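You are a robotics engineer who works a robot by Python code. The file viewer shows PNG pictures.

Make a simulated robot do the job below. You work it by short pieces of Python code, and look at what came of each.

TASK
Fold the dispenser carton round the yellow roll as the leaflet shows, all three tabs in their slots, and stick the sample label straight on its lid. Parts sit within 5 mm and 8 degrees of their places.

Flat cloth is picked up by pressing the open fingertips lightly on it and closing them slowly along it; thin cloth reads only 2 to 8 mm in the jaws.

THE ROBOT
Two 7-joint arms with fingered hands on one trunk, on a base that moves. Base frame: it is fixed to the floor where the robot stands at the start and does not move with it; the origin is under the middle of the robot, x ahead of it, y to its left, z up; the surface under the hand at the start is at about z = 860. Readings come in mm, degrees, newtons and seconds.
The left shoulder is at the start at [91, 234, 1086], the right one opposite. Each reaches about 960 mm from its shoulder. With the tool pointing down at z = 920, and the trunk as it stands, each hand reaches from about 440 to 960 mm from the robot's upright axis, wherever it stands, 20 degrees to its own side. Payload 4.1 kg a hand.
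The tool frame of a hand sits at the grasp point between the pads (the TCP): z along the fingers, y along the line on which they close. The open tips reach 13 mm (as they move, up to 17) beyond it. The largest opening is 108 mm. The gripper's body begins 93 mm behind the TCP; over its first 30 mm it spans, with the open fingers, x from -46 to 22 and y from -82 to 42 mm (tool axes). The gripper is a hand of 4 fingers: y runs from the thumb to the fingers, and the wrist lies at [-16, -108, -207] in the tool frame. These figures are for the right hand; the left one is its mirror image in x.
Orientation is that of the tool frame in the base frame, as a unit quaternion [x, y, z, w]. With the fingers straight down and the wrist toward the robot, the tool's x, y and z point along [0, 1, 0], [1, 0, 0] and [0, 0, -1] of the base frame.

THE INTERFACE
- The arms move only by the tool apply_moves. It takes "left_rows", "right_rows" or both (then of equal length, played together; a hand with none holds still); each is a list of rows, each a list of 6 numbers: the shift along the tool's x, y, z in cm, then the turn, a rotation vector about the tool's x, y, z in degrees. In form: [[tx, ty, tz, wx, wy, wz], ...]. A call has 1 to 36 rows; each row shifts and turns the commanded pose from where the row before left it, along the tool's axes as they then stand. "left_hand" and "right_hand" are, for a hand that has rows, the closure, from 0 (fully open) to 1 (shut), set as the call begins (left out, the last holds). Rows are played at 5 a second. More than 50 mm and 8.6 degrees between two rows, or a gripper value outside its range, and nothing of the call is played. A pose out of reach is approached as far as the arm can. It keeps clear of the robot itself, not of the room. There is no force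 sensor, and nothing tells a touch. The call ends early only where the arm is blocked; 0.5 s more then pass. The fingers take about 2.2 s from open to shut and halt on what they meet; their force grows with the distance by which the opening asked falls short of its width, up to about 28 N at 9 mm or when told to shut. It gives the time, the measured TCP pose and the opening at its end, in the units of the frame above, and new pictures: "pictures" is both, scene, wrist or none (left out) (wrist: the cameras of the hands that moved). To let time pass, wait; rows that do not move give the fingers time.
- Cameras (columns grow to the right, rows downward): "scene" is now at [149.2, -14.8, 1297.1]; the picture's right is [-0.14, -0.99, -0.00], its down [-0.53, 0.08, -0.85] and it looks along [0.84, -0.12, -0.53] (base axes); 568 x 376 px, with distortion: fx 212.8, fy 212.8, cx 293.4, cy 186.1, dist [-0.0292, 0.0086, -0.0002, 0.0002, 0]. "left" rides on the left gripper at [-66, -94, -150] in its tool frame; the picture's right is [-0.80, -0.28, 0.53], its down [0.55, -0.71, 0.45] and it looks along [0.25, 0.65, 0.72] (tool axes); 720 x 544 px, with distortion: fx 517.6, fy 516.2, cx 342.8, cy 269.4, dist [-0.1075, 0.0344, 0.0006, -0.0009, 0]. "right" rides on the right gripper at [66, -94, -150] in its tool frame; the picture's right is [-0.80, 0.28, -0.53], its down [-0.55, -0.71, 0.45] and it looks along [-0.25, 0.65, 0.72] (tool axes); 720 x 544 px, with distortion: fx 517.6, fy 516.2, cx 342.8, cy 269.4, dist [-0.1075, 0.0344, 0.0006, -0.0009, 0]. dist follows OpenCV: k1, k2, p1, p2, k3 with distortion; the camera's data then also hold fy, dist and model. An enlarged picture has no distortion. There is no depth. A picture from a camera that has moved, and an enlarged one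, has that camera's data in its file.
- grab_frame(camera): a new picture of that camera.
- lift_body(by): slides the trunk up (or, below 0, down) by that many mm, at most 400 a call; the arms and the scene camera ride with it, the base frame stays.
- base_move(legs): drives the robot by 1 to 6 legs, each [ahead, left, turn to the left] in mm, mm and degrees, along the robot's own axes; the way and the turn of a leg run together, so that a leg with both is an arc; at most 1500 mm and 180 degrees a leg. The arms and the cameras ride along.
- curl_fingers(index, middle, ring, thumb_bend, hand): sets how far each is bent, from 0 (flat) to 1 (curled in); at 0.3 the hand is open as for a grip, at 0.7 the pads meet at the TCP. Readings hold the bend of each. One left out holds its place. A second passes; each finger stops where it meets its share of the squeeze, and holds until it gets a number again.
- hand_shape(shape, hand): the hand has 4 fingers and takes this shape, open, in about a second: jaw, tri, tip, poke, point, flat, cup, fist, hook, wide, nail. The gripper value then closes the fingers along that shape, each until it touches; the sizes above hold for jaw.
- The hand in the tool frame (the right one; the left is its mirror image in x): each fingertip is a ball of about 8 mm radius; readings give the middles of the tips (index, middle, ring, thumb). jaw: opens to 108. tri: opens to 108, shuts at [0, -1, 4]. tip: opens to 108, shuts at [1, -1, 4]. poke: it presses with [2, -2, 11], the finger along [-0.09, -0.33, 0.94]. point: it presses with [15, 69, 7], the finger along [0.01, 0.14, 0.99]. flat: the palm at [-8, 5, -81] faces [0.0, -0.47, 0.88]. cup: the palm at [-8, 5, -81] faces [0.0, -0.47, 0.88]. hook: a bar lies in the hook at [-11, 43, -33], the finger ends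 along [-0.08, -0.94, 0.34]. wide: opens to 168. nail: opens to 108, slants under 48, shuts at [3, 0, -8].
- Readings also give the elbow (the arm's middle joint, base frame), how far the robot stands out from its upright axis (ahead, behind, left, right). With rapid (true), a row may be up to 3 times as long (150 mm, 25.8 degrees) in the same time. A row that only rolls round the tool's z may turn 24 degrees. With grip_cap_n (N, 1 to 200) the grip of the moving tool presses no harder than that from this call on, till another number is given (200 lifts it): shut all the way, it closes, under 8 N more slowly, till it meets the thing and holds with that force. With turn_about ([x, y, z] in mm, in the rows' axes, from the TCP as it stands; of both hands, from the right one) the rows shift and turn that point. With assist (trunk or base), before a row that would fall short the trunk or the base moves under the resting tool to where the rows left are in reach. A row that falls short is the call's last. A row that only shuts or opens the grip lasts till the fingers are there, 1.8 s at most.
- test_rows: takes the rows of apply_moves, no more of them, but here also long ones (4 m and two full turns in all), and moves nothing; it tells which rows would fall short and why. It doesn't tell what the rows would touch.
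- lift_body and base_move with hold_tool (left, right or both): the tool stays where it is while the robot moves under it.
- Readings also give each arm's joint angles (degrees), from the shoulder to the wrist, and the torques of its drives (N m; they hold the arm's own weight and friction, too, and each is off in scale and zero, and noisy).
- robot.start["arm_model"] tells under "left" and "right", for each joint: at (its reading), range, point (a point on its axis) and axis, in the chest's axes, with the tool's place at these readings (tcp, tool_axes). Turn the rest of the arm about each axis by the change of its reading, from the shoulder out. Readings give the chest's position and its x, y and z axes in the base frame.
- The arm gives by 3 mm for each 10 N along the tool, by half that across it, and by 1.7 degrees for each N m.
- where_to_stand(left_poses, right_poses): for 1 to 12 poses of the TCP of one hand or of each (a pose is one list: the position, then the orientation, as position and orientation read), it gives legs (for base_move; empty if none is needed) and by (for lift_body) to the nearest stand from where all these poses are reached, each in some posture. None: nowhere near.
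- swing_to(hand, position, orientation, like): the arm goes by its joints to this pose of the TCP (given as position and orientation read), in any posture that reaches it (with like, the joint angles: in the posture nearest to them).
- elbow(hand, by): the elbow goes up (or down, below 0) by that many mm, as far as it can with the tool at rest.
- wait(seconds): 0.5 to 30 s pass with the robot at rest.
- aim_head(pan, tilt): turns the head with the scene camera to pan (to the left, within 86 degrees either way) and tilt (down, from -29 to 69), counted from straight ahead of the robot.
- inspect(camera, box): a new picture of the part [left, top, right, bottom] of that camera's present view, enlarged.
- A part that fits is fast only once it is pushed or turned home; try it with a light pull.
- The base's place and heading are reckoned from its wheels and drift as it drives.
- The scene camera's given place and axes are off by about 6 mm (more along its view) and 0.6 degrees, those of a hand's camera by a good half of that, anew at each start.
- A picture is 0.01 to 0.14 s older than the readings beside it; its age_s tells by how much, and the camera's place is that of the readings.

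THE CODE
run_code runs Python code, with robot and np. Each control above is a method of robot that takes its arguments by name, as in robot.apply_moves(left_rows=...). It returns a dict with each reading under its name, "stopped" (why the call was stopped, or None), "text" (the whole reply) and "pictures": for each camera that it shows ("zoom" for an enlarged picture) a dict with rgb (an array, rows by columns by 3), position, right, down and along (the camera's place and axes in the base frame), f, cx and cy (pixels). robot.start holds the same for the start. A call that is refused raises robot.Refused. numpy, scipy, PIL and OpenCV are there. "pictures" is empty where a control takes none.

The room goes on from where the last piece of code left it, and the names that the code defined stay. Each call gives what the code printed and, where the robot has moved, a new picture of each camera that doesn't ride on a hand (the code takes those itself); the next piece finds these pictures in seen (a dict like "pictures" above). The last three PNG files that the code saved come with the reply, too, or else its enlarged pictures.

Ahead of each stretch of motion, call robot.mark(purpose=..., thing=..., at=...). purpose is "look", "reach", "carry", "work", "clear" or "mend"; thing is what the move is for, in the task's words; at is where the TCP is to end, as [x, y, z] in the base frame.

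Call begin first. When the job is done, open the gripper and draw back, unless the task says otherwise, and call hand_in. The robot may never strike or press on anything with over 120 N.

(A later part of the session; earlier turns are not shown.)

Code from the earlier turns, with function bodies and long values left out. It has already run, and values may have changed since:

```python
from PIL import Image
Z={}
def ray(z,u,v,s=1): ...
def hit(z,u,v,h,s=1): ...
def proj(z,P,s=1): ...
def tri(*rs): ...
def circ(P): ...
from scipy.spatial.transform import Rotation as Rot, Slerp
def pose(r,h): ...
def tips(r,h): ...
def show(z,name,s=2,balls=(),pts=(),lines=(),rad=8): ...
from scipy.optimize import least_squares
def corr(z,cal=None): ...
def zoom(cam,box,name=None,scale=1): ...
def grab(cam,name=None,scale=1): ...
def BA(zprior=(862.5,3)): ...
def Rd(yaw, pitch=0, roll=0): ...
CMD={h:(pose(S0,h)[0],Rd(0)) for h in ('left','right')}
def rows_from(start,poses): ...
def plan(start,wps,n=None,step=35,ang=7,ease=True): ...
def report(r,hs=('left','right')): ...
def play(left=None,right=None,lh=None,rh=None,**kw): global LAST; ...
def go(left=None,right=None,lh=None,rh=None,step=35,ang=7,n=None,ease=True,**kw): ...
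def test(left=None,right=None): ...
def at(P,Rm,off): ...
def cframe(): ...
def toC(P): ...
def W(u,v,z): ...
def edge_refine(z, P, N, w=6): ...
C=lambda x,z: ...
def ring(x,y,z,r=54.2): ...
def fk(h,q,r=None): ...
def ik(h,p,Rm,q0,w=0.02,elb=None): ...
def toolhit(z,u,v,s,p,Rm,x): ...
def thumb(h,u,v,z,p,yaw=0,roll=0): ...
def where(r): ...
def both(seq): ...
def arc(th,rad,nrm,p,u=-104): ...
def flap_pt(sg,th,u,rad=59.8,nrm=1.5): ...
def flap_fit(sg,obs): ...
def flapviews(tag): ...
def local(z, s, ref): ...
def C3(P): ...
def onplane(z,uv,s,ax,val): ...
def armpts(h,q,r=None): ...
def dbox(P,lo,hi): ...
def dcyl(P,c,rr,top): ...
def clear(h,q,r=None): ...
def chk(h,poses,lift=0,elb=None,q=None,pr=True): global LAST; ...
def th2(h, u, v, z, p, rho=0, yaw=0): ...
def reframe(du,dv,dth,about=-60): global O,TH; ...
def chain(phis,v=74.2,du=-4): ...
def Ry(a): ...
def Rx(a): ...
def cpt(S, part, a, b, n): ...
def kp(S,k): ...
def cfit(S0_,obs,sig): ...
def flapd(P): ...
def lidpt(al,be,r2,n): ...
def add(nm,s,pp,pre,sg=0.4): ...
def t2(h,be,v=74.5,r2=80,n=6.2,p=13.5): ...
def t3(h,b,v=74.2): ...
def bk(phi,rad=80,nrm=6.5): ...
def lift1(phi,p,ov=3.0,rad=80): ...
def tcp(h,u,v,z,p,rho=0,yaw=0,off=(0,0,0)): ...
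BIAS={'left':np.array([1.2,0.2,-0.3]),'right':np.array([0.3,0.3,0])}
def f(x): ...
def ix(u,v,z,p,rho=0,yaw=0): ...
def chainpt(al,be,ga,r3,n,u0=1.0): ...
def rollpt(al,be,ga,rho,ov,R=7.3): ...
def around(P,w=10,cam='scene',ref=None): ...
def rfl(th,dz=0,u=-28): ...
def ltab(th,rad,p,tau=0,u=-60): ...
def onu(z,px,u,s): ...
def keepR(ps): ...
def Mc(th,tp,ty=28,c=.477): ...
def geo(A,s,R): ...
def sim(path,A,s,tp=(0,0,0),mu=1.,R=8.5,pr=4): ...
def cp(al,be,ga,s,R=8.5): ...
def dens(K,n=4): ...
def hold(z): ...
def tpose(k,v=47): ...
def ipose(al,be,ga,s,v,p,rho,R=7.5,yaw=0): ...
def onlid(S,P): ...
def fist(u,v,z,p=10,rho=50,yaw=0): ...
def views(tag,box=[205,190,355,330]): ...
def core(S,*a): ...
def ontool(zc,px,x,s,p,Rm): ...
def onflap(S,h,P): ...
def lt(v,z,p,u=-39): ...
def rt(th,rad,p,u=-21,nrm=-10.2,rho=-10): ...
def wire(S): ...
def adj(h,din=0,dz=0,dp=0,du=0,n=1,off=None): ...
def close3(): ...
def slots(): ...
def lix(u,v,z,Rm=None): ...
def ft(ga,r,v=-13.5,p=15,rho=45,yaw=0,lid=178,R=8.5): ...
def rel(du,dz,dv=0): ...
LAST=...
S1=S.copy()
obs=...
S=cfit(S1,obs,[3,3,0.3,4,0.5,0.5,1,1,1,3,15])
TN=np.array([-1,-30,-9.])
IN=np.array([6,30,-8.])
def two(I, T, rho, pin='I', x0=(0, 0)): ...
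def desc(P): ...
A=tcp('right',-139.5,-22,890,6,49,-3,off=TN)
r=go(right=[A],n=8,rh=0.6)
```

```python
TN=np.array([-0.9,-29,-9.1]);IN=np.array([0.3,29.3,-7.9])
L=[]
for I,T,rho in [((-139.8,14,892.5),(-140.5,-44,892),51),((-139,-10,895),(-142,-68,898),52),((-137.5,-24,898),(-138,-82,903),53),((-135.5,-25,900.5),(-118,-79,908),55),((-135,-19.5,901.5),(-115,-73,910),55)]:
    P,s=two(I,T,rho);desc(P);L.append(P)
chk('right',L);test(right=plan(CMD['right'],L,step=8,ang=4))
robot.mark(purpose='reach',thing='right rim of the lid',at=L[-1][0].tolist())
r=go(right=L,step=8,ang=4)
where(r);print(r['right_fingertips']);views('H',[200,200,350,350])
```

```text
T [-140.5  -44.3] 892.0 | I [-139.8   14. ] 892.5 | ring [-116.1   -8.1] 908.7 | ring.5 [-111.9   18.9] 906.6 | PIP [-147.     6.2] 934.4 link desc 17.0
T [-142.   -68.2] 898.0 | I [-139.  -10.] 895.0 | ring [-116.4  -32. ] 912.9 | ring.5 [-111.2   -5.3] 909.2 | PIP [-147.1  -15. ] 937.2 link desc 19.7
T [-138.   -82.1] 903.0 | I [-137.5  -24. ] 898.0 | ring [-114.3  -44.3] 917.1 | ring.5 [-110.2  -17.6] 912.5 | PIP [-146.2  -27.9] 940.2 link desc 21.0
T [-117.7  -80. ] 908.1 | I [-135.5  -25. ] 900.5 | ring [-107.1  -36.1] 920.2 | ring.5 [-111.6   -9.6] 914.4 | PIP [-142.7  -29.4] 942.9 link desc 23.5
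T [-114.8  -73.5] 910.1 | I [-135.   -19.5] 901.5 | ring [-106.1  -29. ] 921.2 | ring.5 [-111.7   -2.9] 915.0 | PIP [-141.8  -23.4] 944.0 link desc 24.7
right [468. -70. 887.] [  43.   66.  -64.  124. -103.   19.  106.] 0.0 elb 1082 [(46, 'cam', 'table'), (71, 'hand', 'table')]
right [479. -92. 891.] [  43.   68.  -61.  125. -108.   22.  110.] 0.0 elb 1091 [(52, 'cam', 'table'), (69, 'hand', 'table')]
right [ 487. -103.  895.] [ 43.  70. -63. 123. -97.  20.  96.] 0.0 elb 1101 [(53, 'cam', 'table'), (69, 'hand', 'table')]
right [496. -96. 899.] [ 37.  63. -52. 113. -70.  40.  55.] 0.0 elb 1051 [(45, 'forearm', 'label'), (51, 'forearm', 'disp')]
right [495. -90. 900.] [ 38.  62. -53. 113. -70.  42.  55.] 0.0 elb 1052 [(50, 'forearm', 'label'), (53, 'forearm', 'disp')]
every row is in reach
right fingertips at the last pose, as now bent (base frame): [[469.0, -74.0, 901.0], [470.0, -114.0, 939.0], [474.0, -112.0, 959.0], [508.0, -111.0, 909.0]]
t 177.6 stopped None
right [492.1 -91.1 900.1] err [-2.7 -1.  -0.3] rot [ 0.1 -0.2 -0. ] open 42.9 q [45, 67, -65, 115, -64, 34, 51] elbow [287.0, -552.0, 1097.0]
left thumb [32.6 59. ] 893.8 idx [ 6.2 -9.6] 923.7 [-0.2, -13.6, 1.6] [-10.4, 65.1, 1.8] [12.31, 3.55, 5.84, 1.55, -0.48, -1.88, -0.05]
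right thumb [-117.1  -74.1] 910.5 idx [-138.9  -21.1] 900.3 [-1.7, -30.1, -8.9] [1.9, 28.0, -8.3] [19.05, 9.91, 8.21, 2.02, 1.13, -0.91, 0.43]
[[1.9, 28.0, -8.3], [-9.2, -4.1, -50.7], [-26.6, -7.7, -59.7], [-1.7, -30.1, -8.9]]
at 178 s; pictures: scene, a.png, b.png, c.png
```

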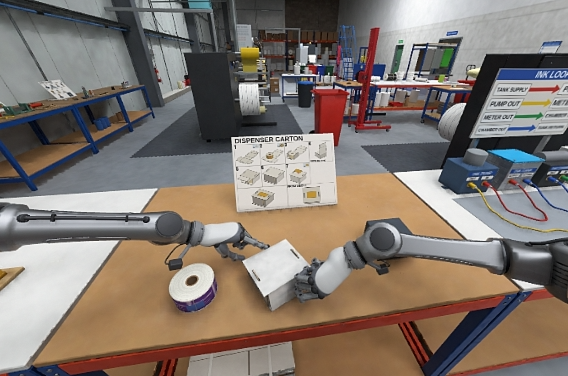

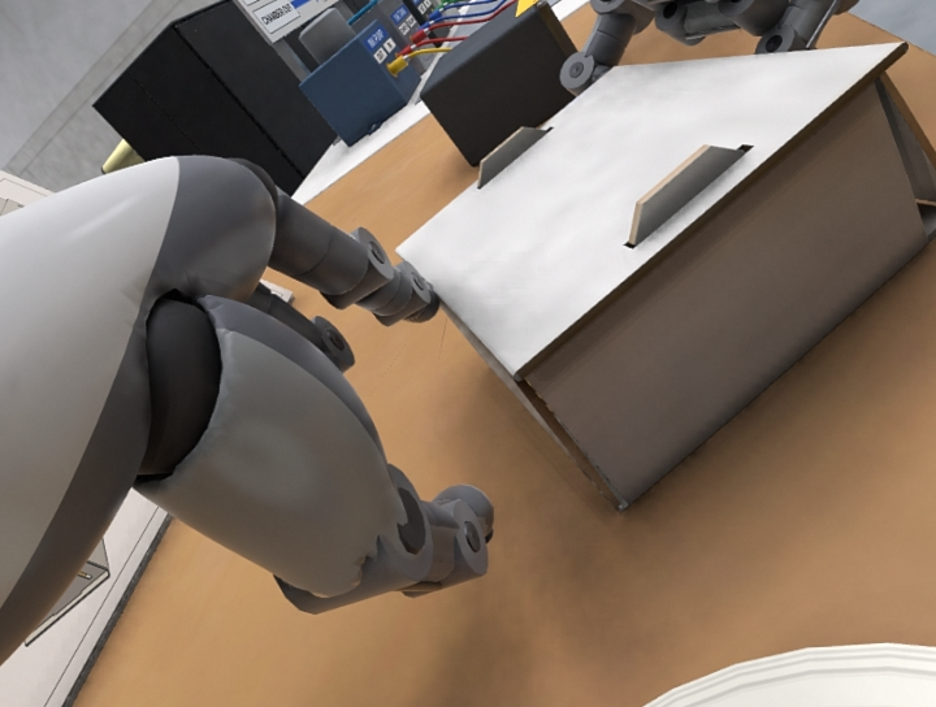

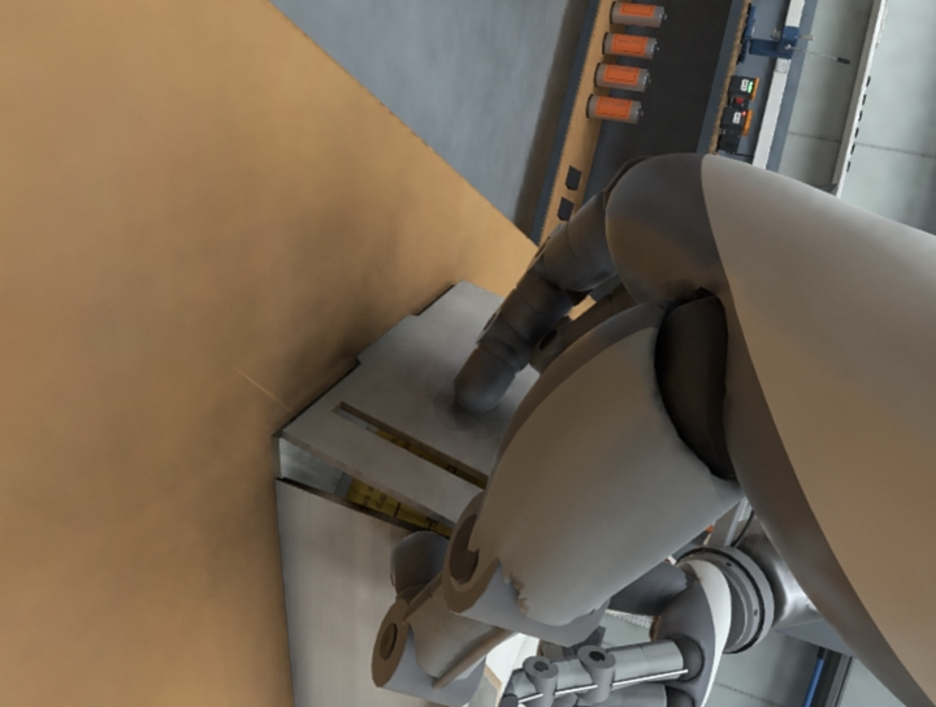

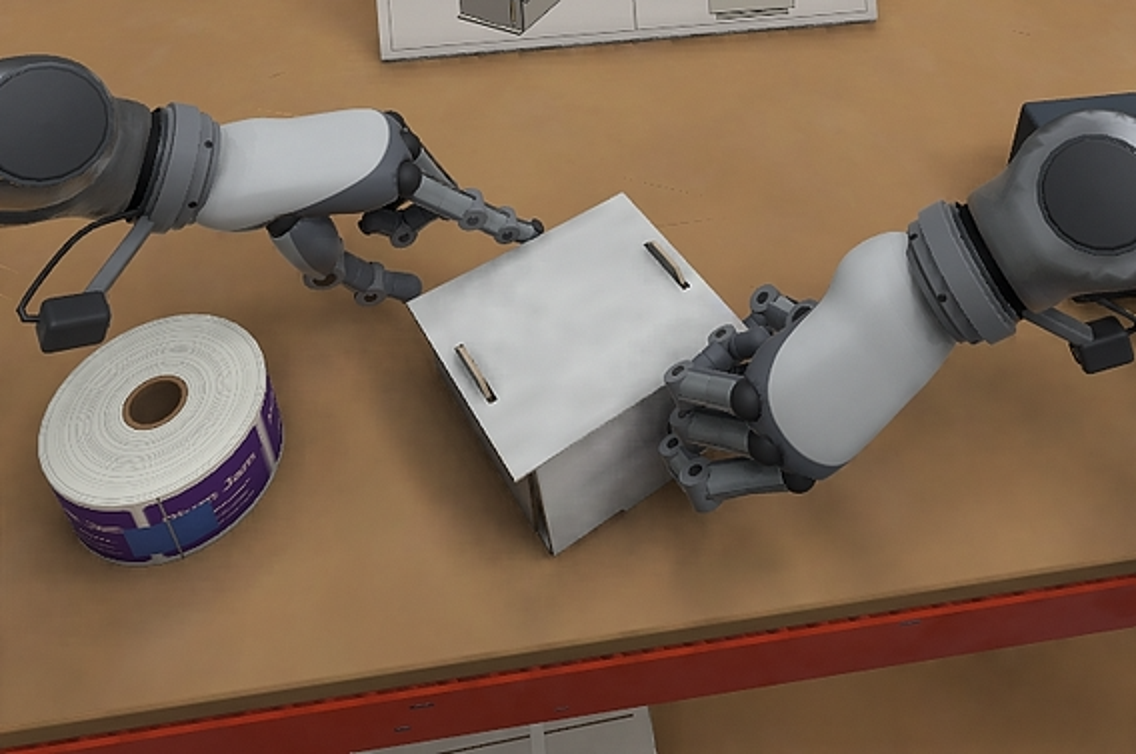

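```python
S1=S.copy();S1[10]=78
obs=[(Z['LH'],1.3,{'lidFL_o':(904,43),'lidFR_o':(614,66),'lidNR_o':(396,248),'lidNL_o':(515,376),'sl1_o':(751,147)}),
(Z['RH'],1.3,{'frFL_o':(463,281),'frFR_o':(279,433)}),
(Z['sH'],2,{'lidFL_o':(514,482),'frFL_o':(554,555),'lidNR_o':(621,193),'lidNL_o':(407,304)})]
S=cfit(S1,obs,[3,3,0.3,4,0.5,0.5,1,1,1,3,15])
O=np.array(S[:2]);TH=S[3];where(LAST)
Z['k']=corr(zoom('right',[190,310,430,544]));show(Z['k'],'a.png',1.5,balls=[tips(LAST,'right')[3]],lines=wire(S),rad=8.5)
Z['k2']=corr(zoom('left',[410,10,530,110]));show(Z['k2'],'b.png',1.5,balls=[tips(LAST,'right')[3]],lines=wire(S),rad=8.5)
```

```text
x 581.7±1.1, y 0.6±0.8, z 862.6±0.3, yaw 26.8±0.1, tilt -0.2±0.5, roll -0.2±0.1, L 91.0±1.0, R 91.1±1.0, back 89.9±0.9, lid 90.3±1.0, front 79.3±0.5 cams [ 0.5 -0.6  0.  -1.3 -0.1  0.4  0.5  0.7 -0.2]
left thumb [34.8 59.8] 893.8 idx [ 7.3 -8.4] 923.7 [-0.2, -13.6, 1.6] [-10.4, 65.1, 1.8] [12.31, 3.55, 5.84, 1.55, -0.48, -1.88, -0.05]
right thumb [-117.1  -70.8] 910.5 idx [-138.   -17.5] 900.3 [-1.7, -30.1, -8.9] [1.9, 28.0, -8.3] [19.05, 9.91, 8.21, 2.02, 1.13, -0.91, 0.43]
at 178 s; pictures: a.png, b.png
```

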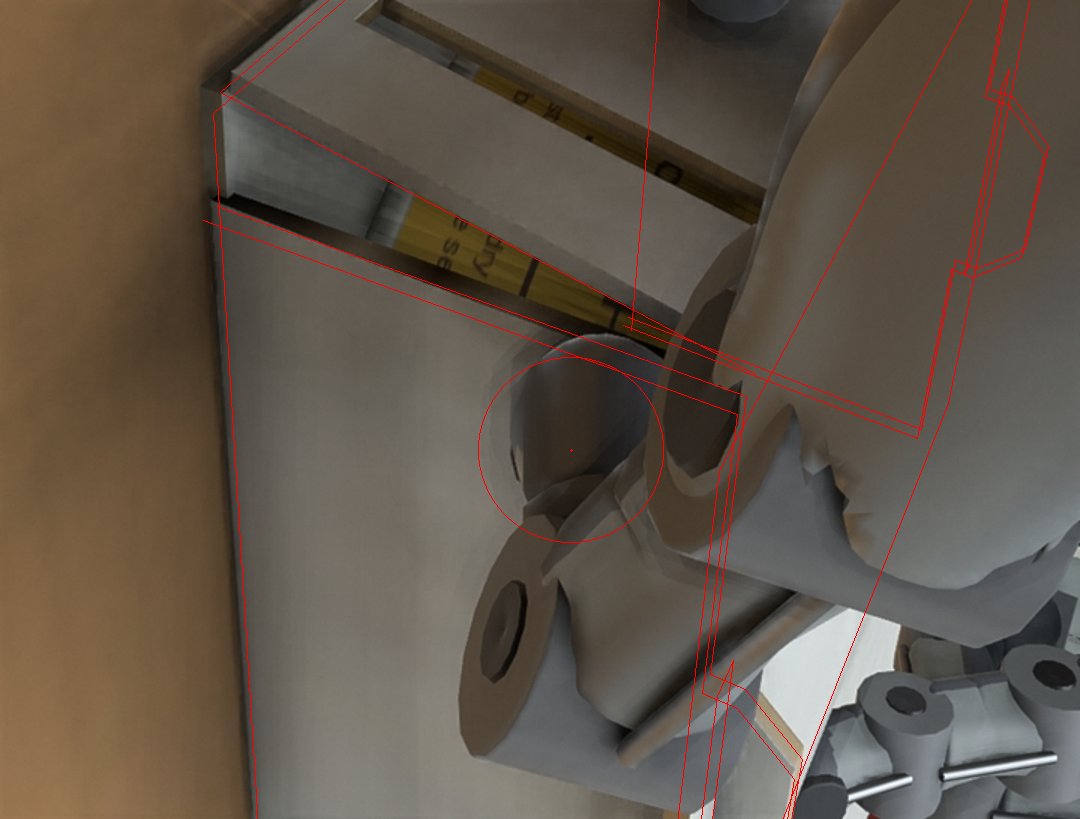

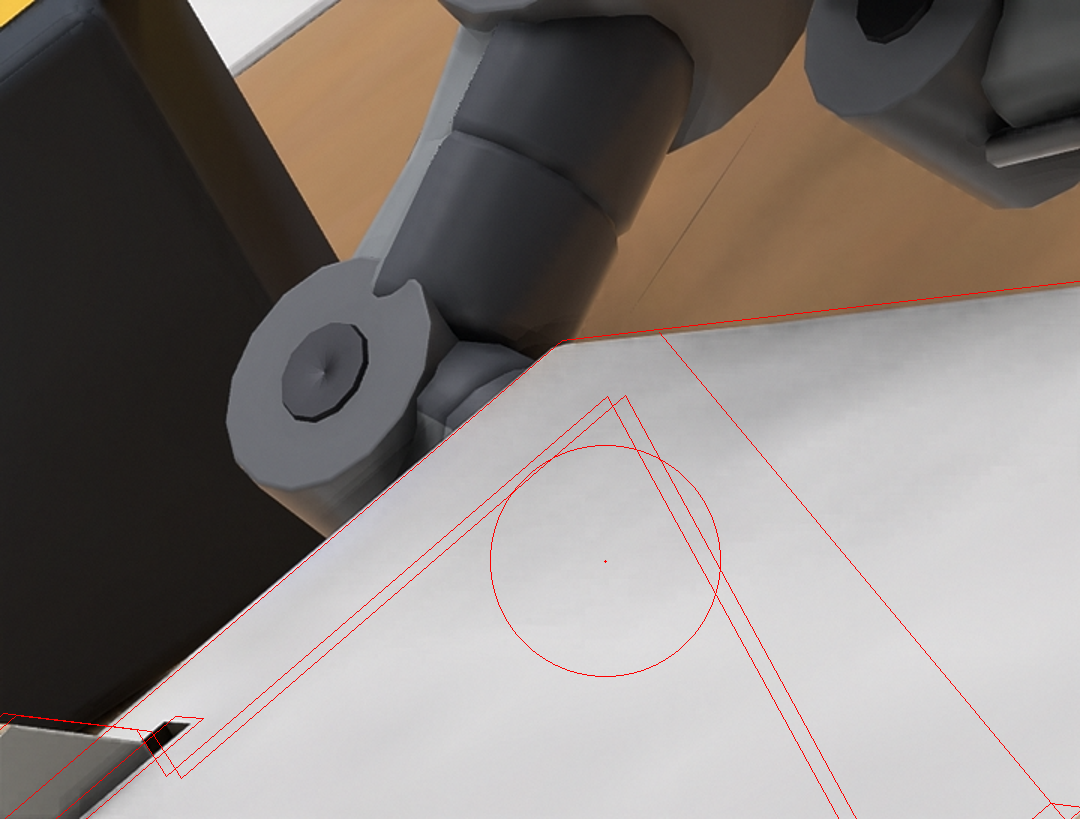

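```python
pR,RR=CMD['right']
wp=[rel(0,9)]
robot.mark(purpose='work',thing='lid of the dispenser carton, lifted so the front tab clears the lip',at=wp[-1][0].tolist())
r=go(right=wp,n=4)
where(r);print(r['right_fingertips']);views('I',[200,200,350,350])
```

```text
t 178.9 stopped None
right [492.3 -91.  907.3] err [-2.5 -0.9 -2.1] rot [-0.2  0.1  0.3] open 34.6 q [46, 67, -64, 115, -63, 34, 51] elbow [290.0, -552.0, 1098.0]
left thumb [35.7 59.1] 893.9 idx [ 8.2 -9.1] 923.8 [-0.2, -13.6, 1.6] [-10.4, 65.1, 1.8] [12.48, 3.67, 5.33, 1.12, -0.55, -1.9, -0.07]
right thumb [-120.   -65.8] 915.5 idx [-135.8  -22.7] 909.0 [0.1, -24.1, -9.1] [1.4, 22.3, -8.6] [20.93, 10.28, 9.99, 3.66, 1.42, -1.35, 0.29]
[[1.4, 22.3, -8.6], [-8.1, -4.3, -56.4], [-27.3, -6.4, -64.8], [0.1, -24.1, -9.1]]
at 179 s; pictures: scene, a.png, b.png, c.png
```

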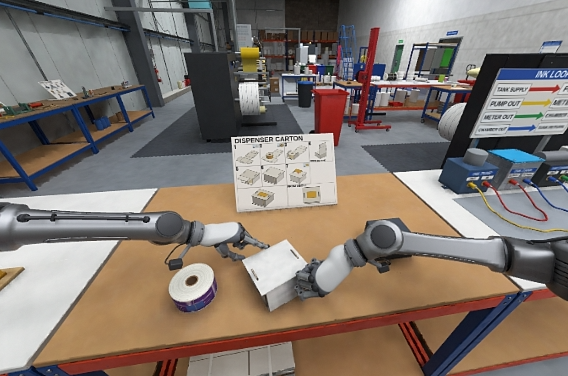

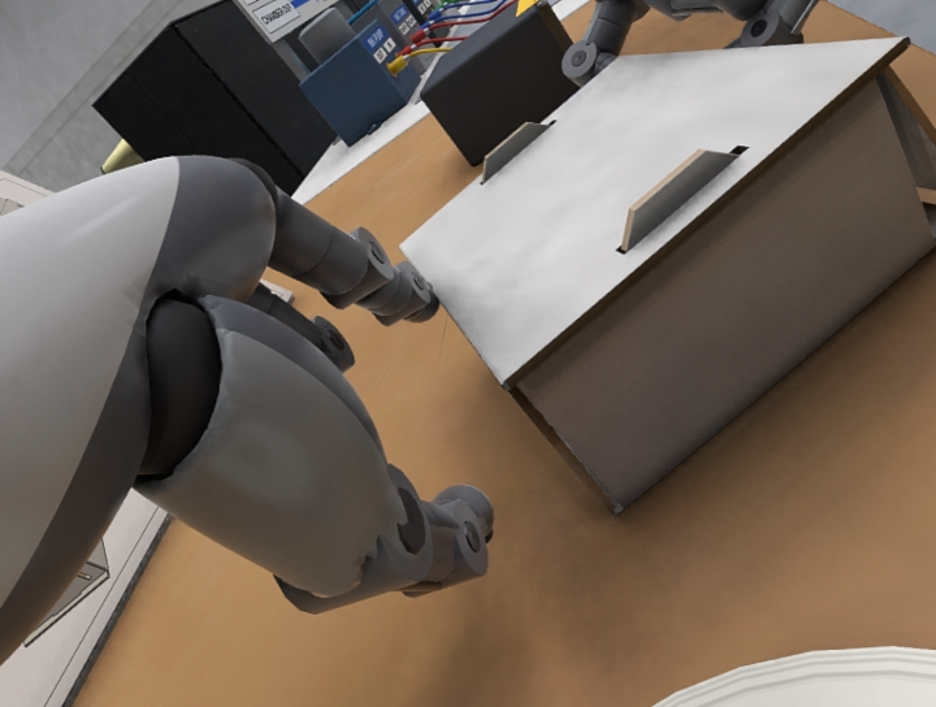

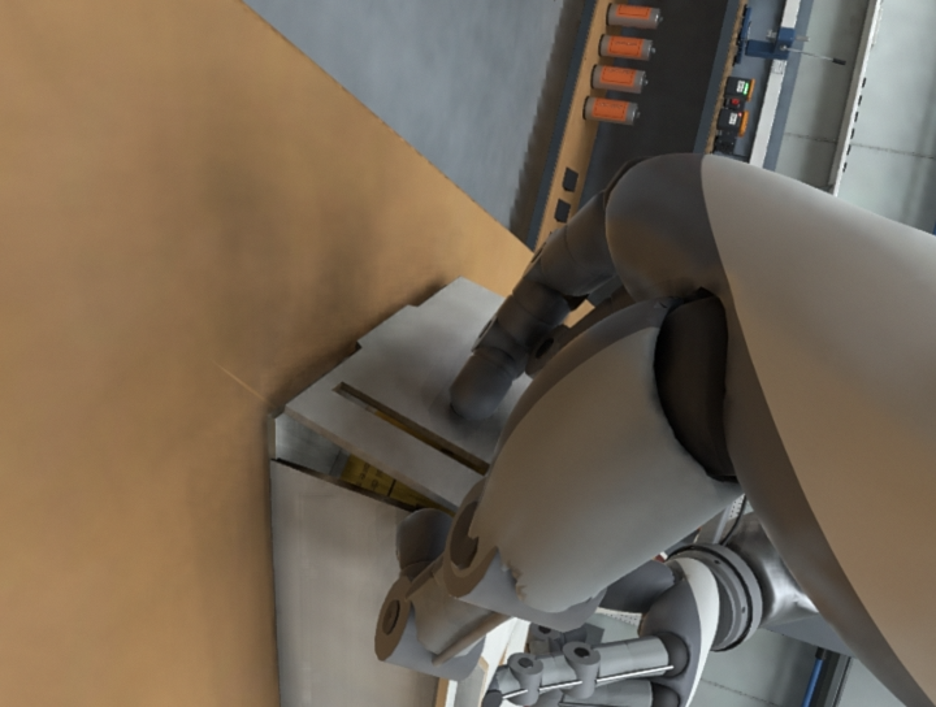

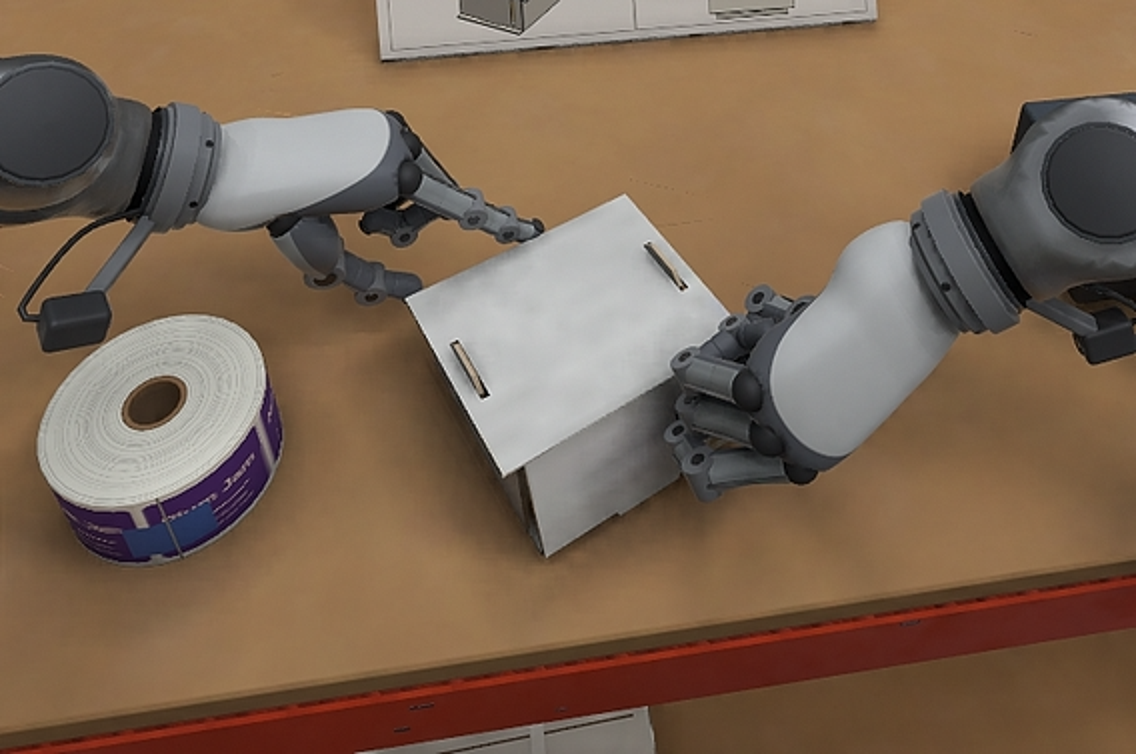

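```python
S1=S.copy();S1[10]=76;S1[9]=88.5
obs=[(Z['LI'],1.3,{'lidFL_o':(906,37),'lidFR_o':(618,56),'lidNR_o':(399,245),'lidNL_o':(504,386),'sl1_o':(748,147),'baseBL':(620,511)}),
(Z['RI'],1.3,{'frFL_o':(461,277),'frFR_o':(286,403),'baseFR':(275,418)}),
(Z['sI'],2,{'lidFL_o':(503,476),'frFL_o':(546,557),'lidNR_o':(624,194),'lidNL_o':(405,298)})]
S=cfit(S1,obs,[3,3,0.3,4,0.5,1,1,1,1,3,15])
O=np.array(S[:2]);TH=S[3];where(LAST)
Z['k']=corr(zoom('right',[190,200,390,380]));show(Z['k'],'a.png',1.5,lines=wire(S),rad=8.5)
Z['k2']=corr(zoom('left',[460,10,720,210]));show(Z['k2'],'b.png',1.5,lines=wire(S),rad=8.5)
print(LAST['text'][:1500])
```

```text
x 581.4±0.6, y 0.4±0.6, z 862.6±0.3, yaw 24.6±0.1, tilt -0.9±0.3, roll -0.1±0.1, L 91.0±1.0, R 91.1±1.0, back 89.2±0.5, lid 90.0±0.5, front 77.4±0.5 cams [ 0.3 -0.6 -0.5 -0.7  0.9  0.2  0.3 -0.2  0.2]
   off left lidNR_o [-0.3  1.2]
   off left baseBL [-1.1 -1.1]
left thumb [33.8 60.4] 893.9 idx [ 8.9 -8.8] 923.8 [-0.2, -13.6, 1.6] [-10.4, 65.1, 1.8] [12.48, 3.67, 5.33, 1.12, -0.55, -1.9, -0.07]
right thumb [-117.1  -70.3] 915.5 idx [-134.6  -27.8] 909.0 [0.1, -24.1, -9.1] [1.4, 22.3, -8.6] [20.93, 10.28, 9.99, 3.66, 1.42, -1.35, 0.29]
time_s: 178.9
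left_position: [589.8, 57.8, 900.6]
left_orientation: [0.975, 0.109, 0.019, 0.193]
left_opening: 64.6
left_shape: fingers
left_bend: [0.27, 0.93, 0.95, 0.64]
left_fingertips: [[-10.4, 65.1, 1.8], [9.5, -4.0, -51.0], [28.4, -7.4, -60.4], [-0.2, -13.6, 1.6]]
left_joint angles: [81.8, 60.3, -94.6, 113.4, 127.9, -10.2, -45.1]
left_joint torques: [12.48, 3.67, 5.33, 1.12, -0.55, -1.9, -0.07]
left_elbow: [387.1, 475.0, 1221.2]
right_position: [492.3, -91.0, 907.3]
right_orientation: [-0.377, 0.816, 0.125, 0.42]
right_opening: 34.6
right_shape: nail
right_bend: [0.68, 0.97, 0.98, 0.31]
right_fingertips: [[1.4, 22.3, -8.6], [-8.1, -4.3, -56.4], [-27.3, -6.4, -64.8], [0.1, -24.1, -9.1]]
right_joint angles: [45.8, 67.2, -64.4, 115.4, -63.4, 34.3, 51.2]
right_joint torques: [20.93, 10.28, 9.99, 3.66, 1.42, -1.35, 0.29]
right_elbow: [289.8, -552.4, 1097.5]
right joints allow a turn about the tool's z of: [190.0, -200.0]
trunk travel left (down, up): [-683.0, 257.0]
robot x, y, heading: [2.4, 2.2, -0.2]
stands out: [637.0, 289.0, 554.0, 623.0]
chest position: [4.1, -0.8, 1178.6]
chest axes: [[1.0, -0.0001, -0.0028], [0.0001, 1.0, 0.0003], [0.0028, -0.0003, 1.0]]
head pan, tilt: [-8.3, 32.0]
at 179 s; pictures: a.png, b.png
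```

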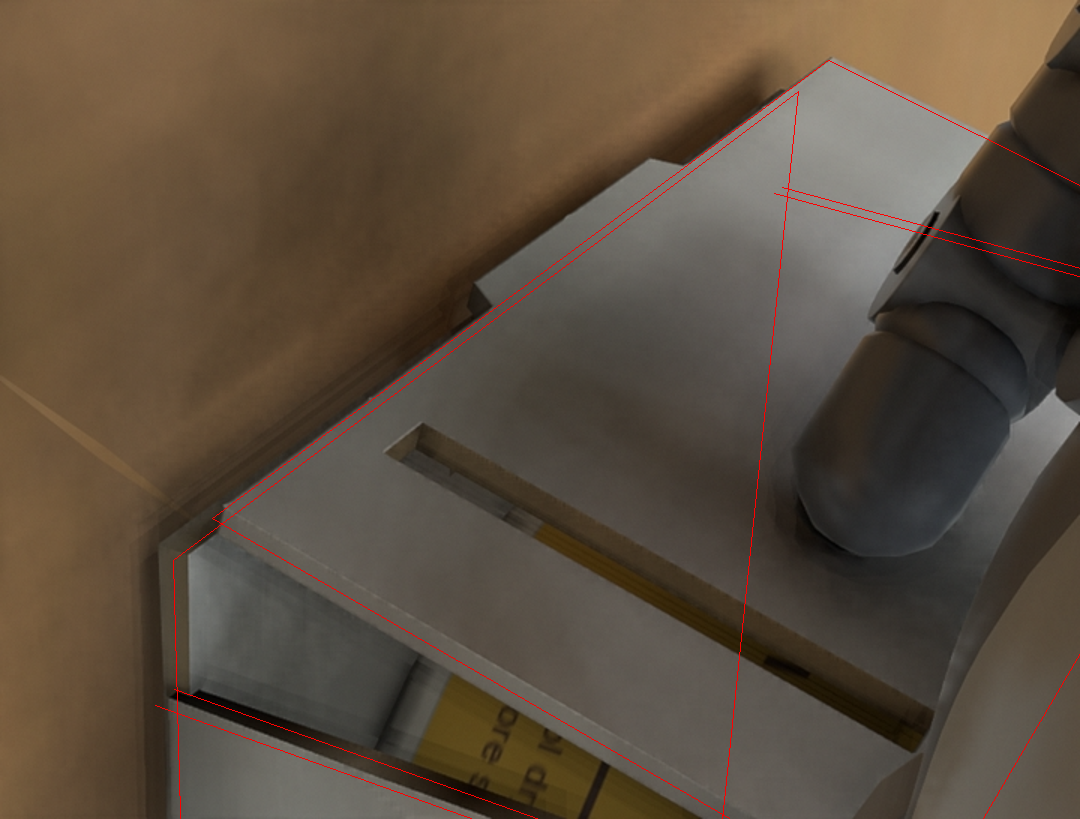

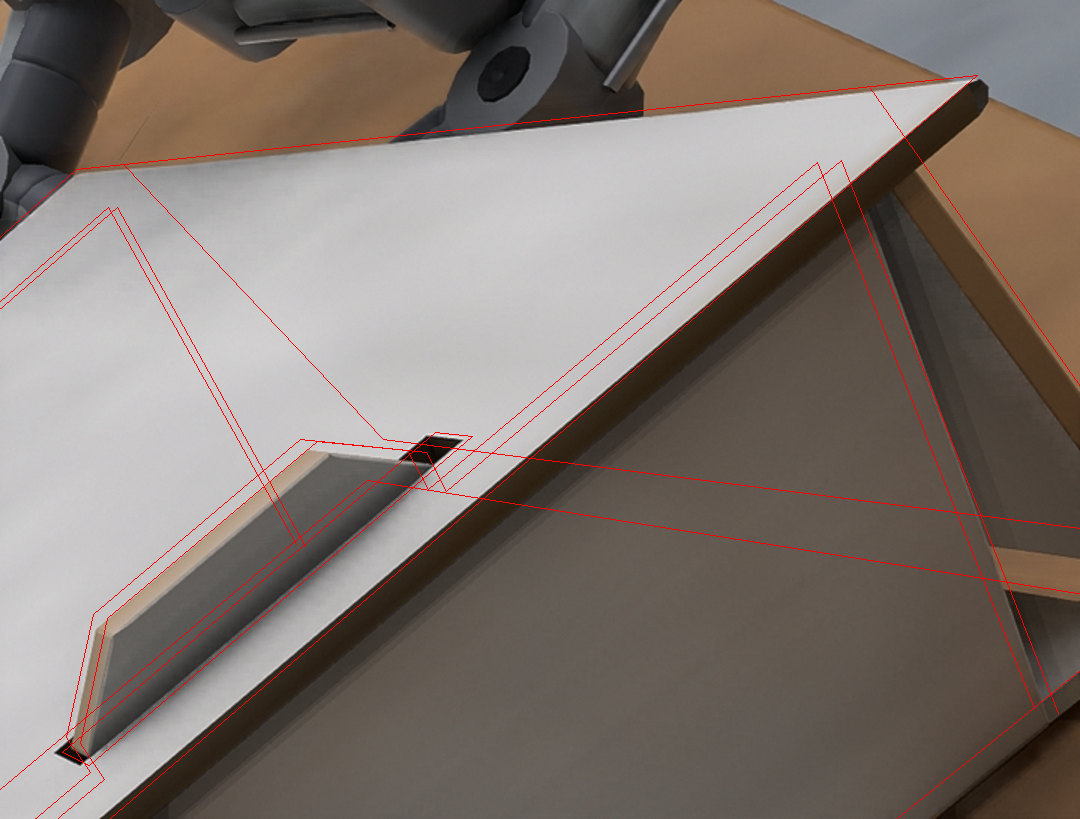

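```python
def crop(z,box,s):
    im=Image.fromarray(z['rgb']).crop(box);return im.resize((int(im.width*s),int(im.height*s)),Image.BICUBIC)
a=crop(Z['LH'],(465,100,595,205),6);b=crop(Z['LI'],(465,100,595,205),6)
im=Image.new('RGB',(a.width*2,a.height));im.paste(a,(0,0));im.paste(b,(a.width,0));im.save('a.png')
Z['k']=corr(zoom('right',[195,240,315,370]));
im=Image.fromarray(np.clip(Z['k']['rgb'].astype(float)*2.0,0,255).astype(np.uint8));im=im.resize((int(im.width*1.6),int(im.height*1.6)),Image.BICUBIC);im.save('b.png')
```

```text
at 179 s; pictures: a.png, b.png
```

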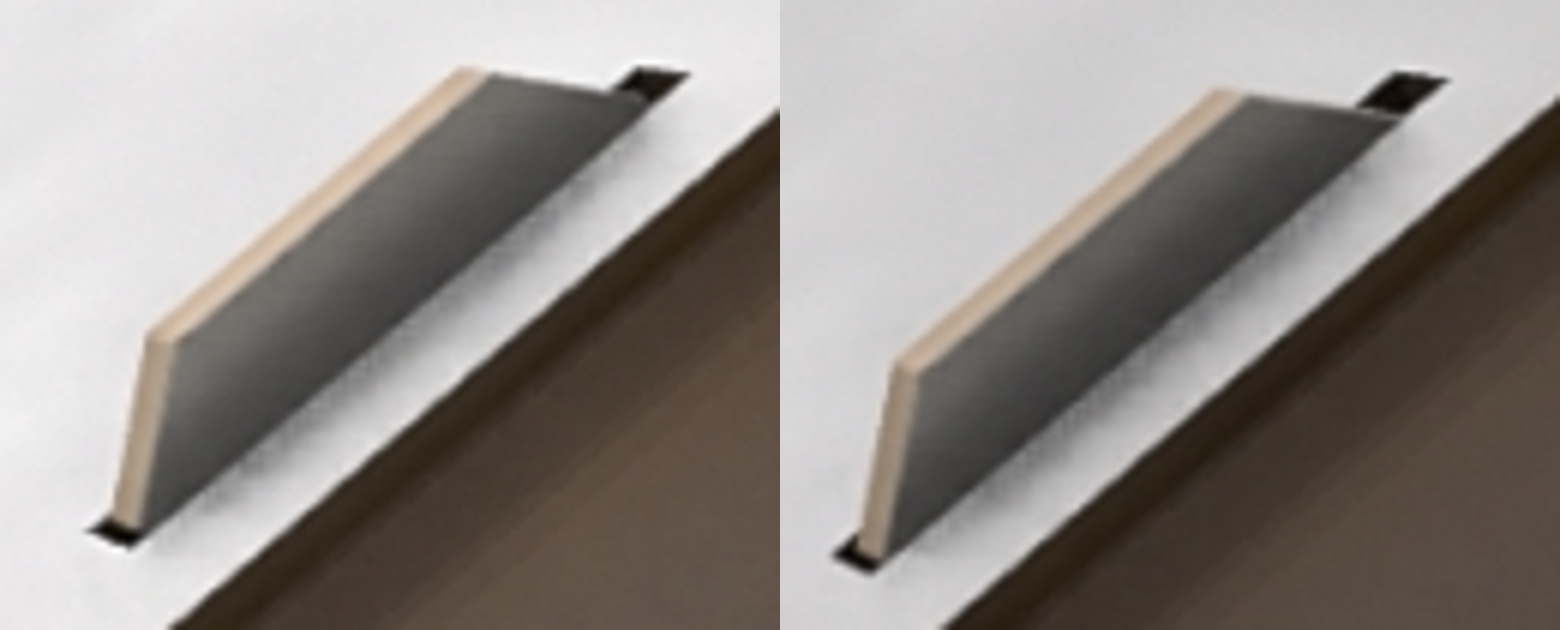

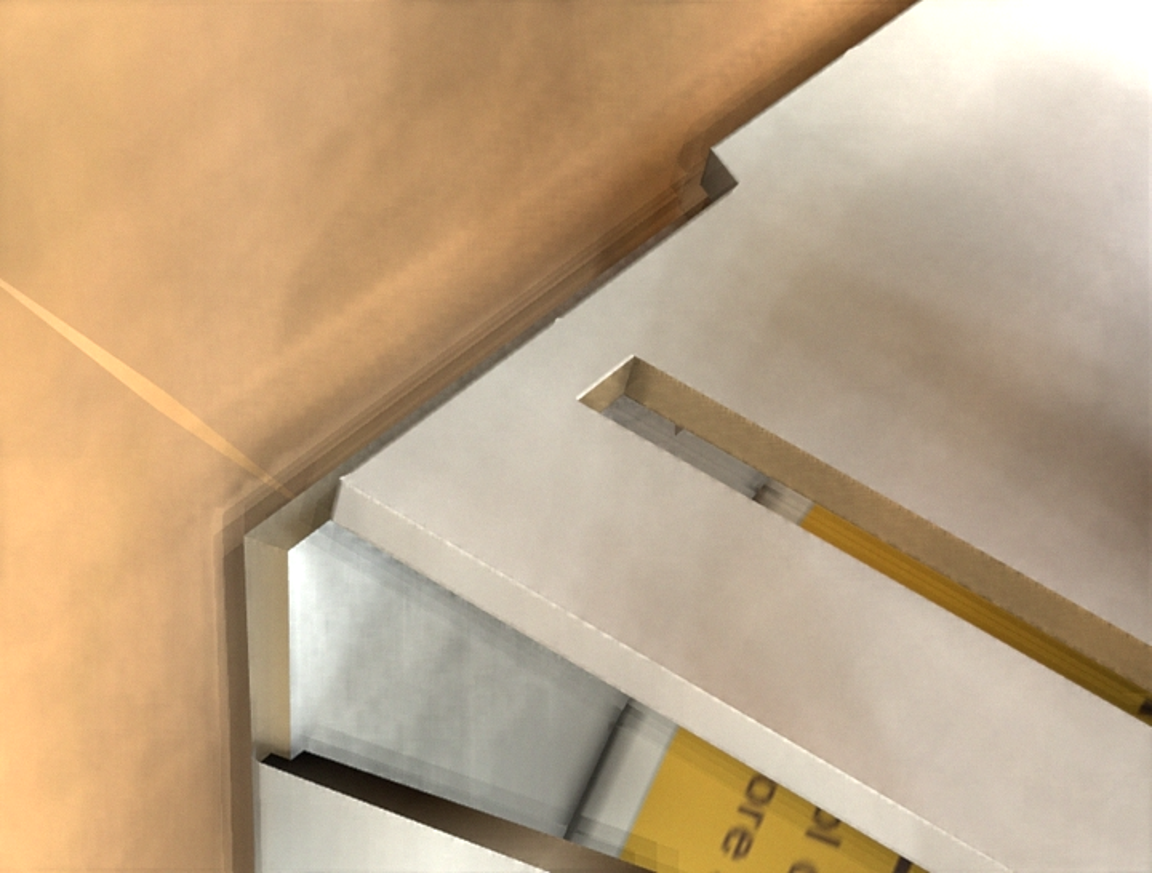

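```python
def cmdtips():
    T=np.array(LAST['right_fingertips']);p,Rm=CMD['right'];return [np.r_[toC(p+Rm@t+BIAS['right']),(p+Rm@t)[2]] for t in (T[0],T[3])]
TN=np.array(LAST['right_fingertips'][3]);IN=np.array(LAST['right_fingertips'][0])
Ic,Tc=cmdtips();print(Ic,Tc)
P0,s0=two(Ic,Tc,55,pin='T');print(s0,P0[0]-CMD['right'][0],np.degrees(Rot.from_matrix(P0[1].T@CMD['right'][1]).as_rotvec()))
P,s=two(Ic+[-1.5,0,-8],Tc+[0,0,2],60,pin='T');print(s);desc(P)
chk('right',[P]);test(right=plan(CMD['right'],[P],n=7))
```

```text
[-131.7  -27.9  910.9] [-114.1  -70.4  917.7]
[13.6 18.6] [-0. -0. -0.] [-0.  -0.3 -0. ]
[10.  27.9]
T [-114.1  -70.4] 919.7 | I [-132.   -30.5] 903.9 | ring [-106.6  -27.9] 926.1 | ring.5 [-112.8   -3.6] 914.8 | PIP [-144.8  -21. ] 943.9 link desc 33.9
right [496. -92. 907.] [ 51.  68. -68. 118. -77.  33.  57.] 0.0 elb 1117 [(68, 'hand', 'table'), (82, 'housing', 'label')]
every row is in reach
right fingertips at the last pose, as now bent (base frame): [[473.0, -81.0, 904.0], [462.0, -115.0, 947.0], [462.0, -110.0, 966.0], [506.0, -110.0, 919.0]]
at 179 s; pictures: scene
```

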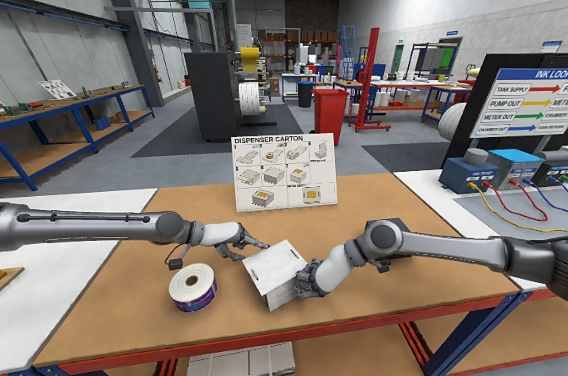

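```python
P,s=two(Ic+[-1.5,-2.5,-7.5],Tc+[0,0,2],60,pin='T');desc(P)
robot.mark(purpose='work',thing='lid of the dispenser carton, lifted so the front tab clears the lip',at=P[0].tolist())
r=go(right=[P],n=6)
where(r);print(r['right_fingertips']);views('J',[200,200,350,350])
```

```text
T [-114.1  -70.4] 919.7 | I [-132.9  -31. ] 903.7 | ring [-107.4  -27.7] 925.6 | ring.5 [-114.1   -3.6] 914.1 | PIP [-145.6  -21.3] 943.6 link desc 34.5
t 180.4 stopped None
right [493.8 -91.9 905.1] err [-1.6  0.2 -1.8] rot [-0.  -0.2  0.6] open 42.2 q [52, 69, -70, 118, -75, 32, 56] elbow [304.0, -549.0, 1124.0]
left thumb [34.2 60.7] 893.7 idx [ 9.7 -9.6] 923.5 [-0.2, -13.6, 1.6] [-9.9, 65.9, 2.2] [12.47, 3.25, 5.29, 1.34, -0.37, -2.06, -0.05]
right thumb [-113.9  -72.9] 919.6 idx [-137.4  -26.2] 900.2 [-0.8, -28.2, -9.0] [2.1, 27.5, -9.2] [20.23, 10.03, 9.41, 2.95, 1.49, -1.56, 0.12]
[[2.1, 27.5, -9.2], [-8.5, -4.1, -52.9], [-27.3, -6.6, -61.1], [-0.8, -28.2, -9.0]]
at 180 s; pictures: scene, a.png, b.png, c.png
```

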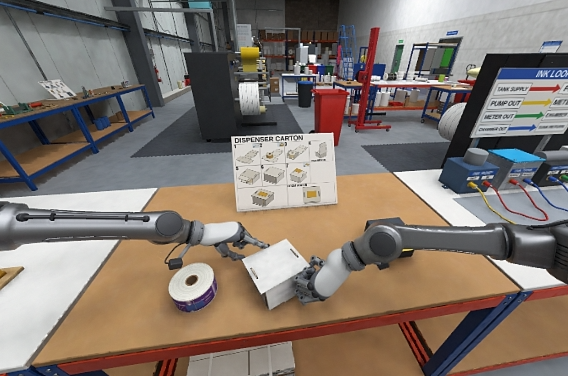

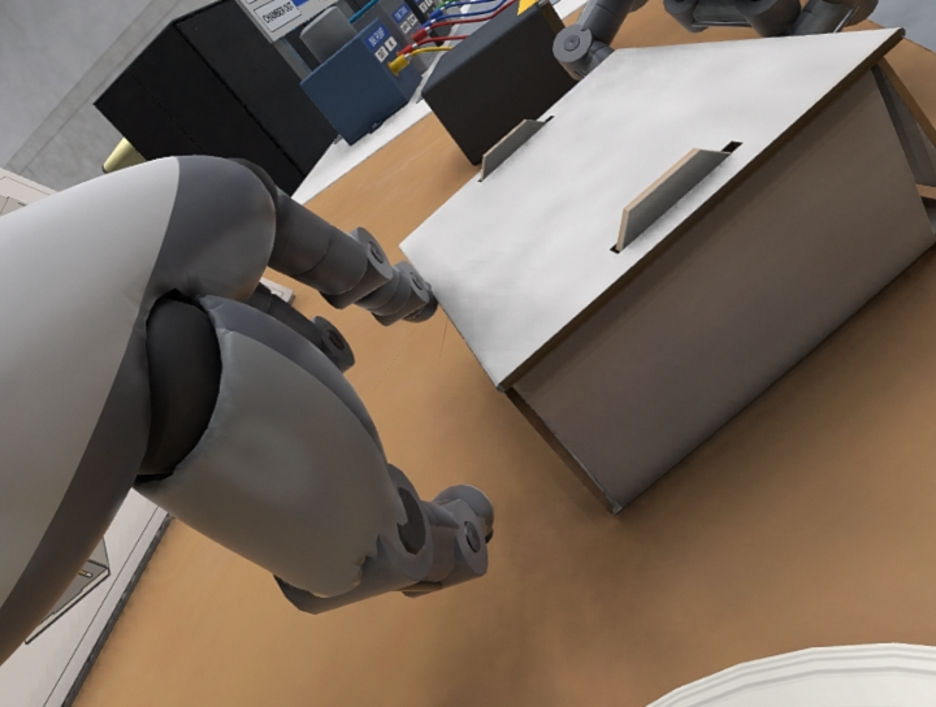

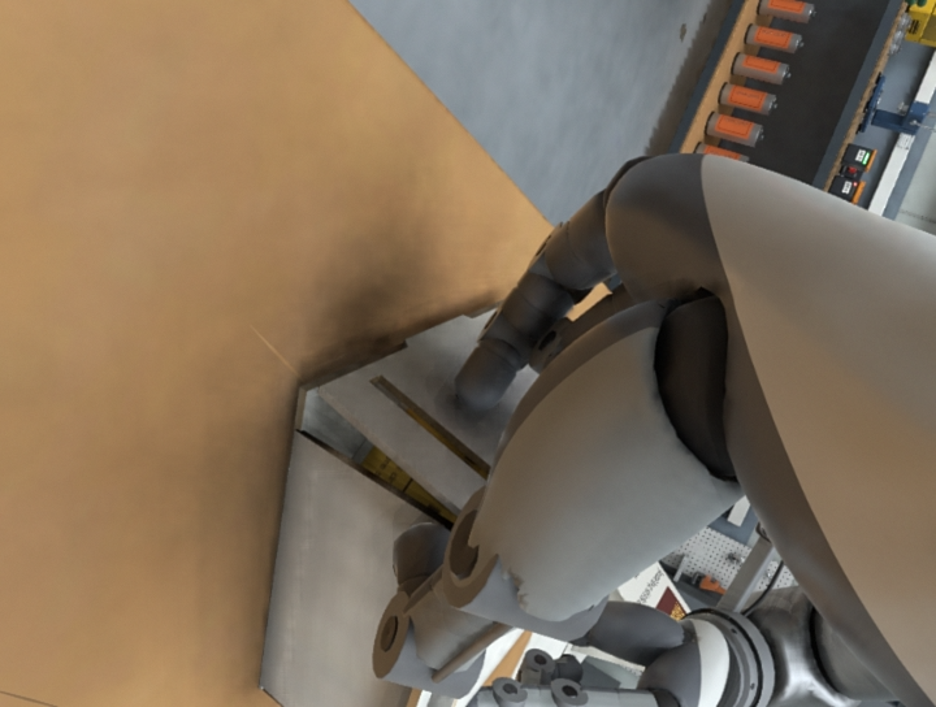

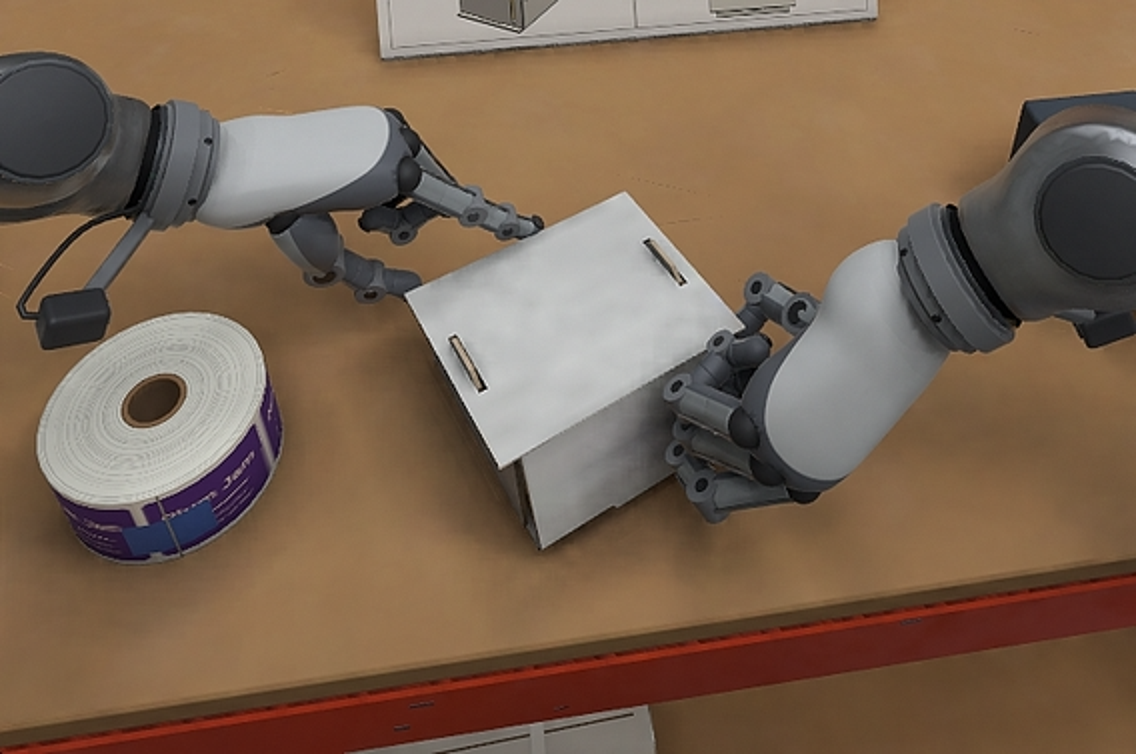

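```python
b=crop(Z['LJ'],(460,100,590,205),6);b.save('a.png')
S1=S.copy();S1[9]=89
obs=[(Z['LJ'],1.3,{'lidFL_o':(900,28),'lidFR_o':(616,48),'lidNR_o':(399,245),'lidNL_o':(497,389),'sl1_o':(741,143),'Lt4_o':(700,149),'Lt3_o':(627,208)}),
(Z['RJ'],1.3,{'frFR_o':(316,387),'baseFR':(304,390)}),
(Z['sJ'],2,{'lidFL_o':(499,469),'frFL_o':(540,550),'lidNR_o':(624,192),'lidNL_o':(405,294)})]
S=cfit(S1,obs,[3,3,0.3,4,1,1,1,1,1,3,15])
O=np.array(S[:2]);TH=S[3];where(LAST)
Z['k']=corr(zoom('right',[215,230,355,350]));
im=Image.fromarray(np.clip(Z['k']['rgb'].astype(float)*2.0,0,255).astype(np.uint8));im=im.resize((int(im.width*1.6),int(im.height*1.6)),Image.BICUBIC);im.save('b.png')
```

```text
x 582.1±0.6, y -0.3±0.6, z 862.5±0.3, yaw 24.0±0.1, tilt -1.6±0.3, roll -0.1±0.1, L 89.7±0.6, R 91.1±1.0, back 89.3±0.3, lid 89.3±0.4, front 79.9±0.4 cams [ 0.5 -0.4 -0.2 -0.5 -0.1 -0.3  0.   0.5 -0. ]
left thumb [33.2 61.9] 893.7 idx [ 9.5 -8.6] 923.5 [-0.2, -13.6, 1.6] [-9.9, 65.9, 2.2] [12.47, 3.25, 5.29, 1.34, -0.37, -2.06, -0.05]
right thumb [-113.3  -73.3] 919.6 idx [-137.4  -26.8] 900.2 [-0.8, -28.2, -9.0] [2.1, 27.5, -9.2] [20.23, 10.03, 9.41, 2.95, 1.49, -1.56, 0.12]
at 180 s; pictures: a.png, b.png
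```

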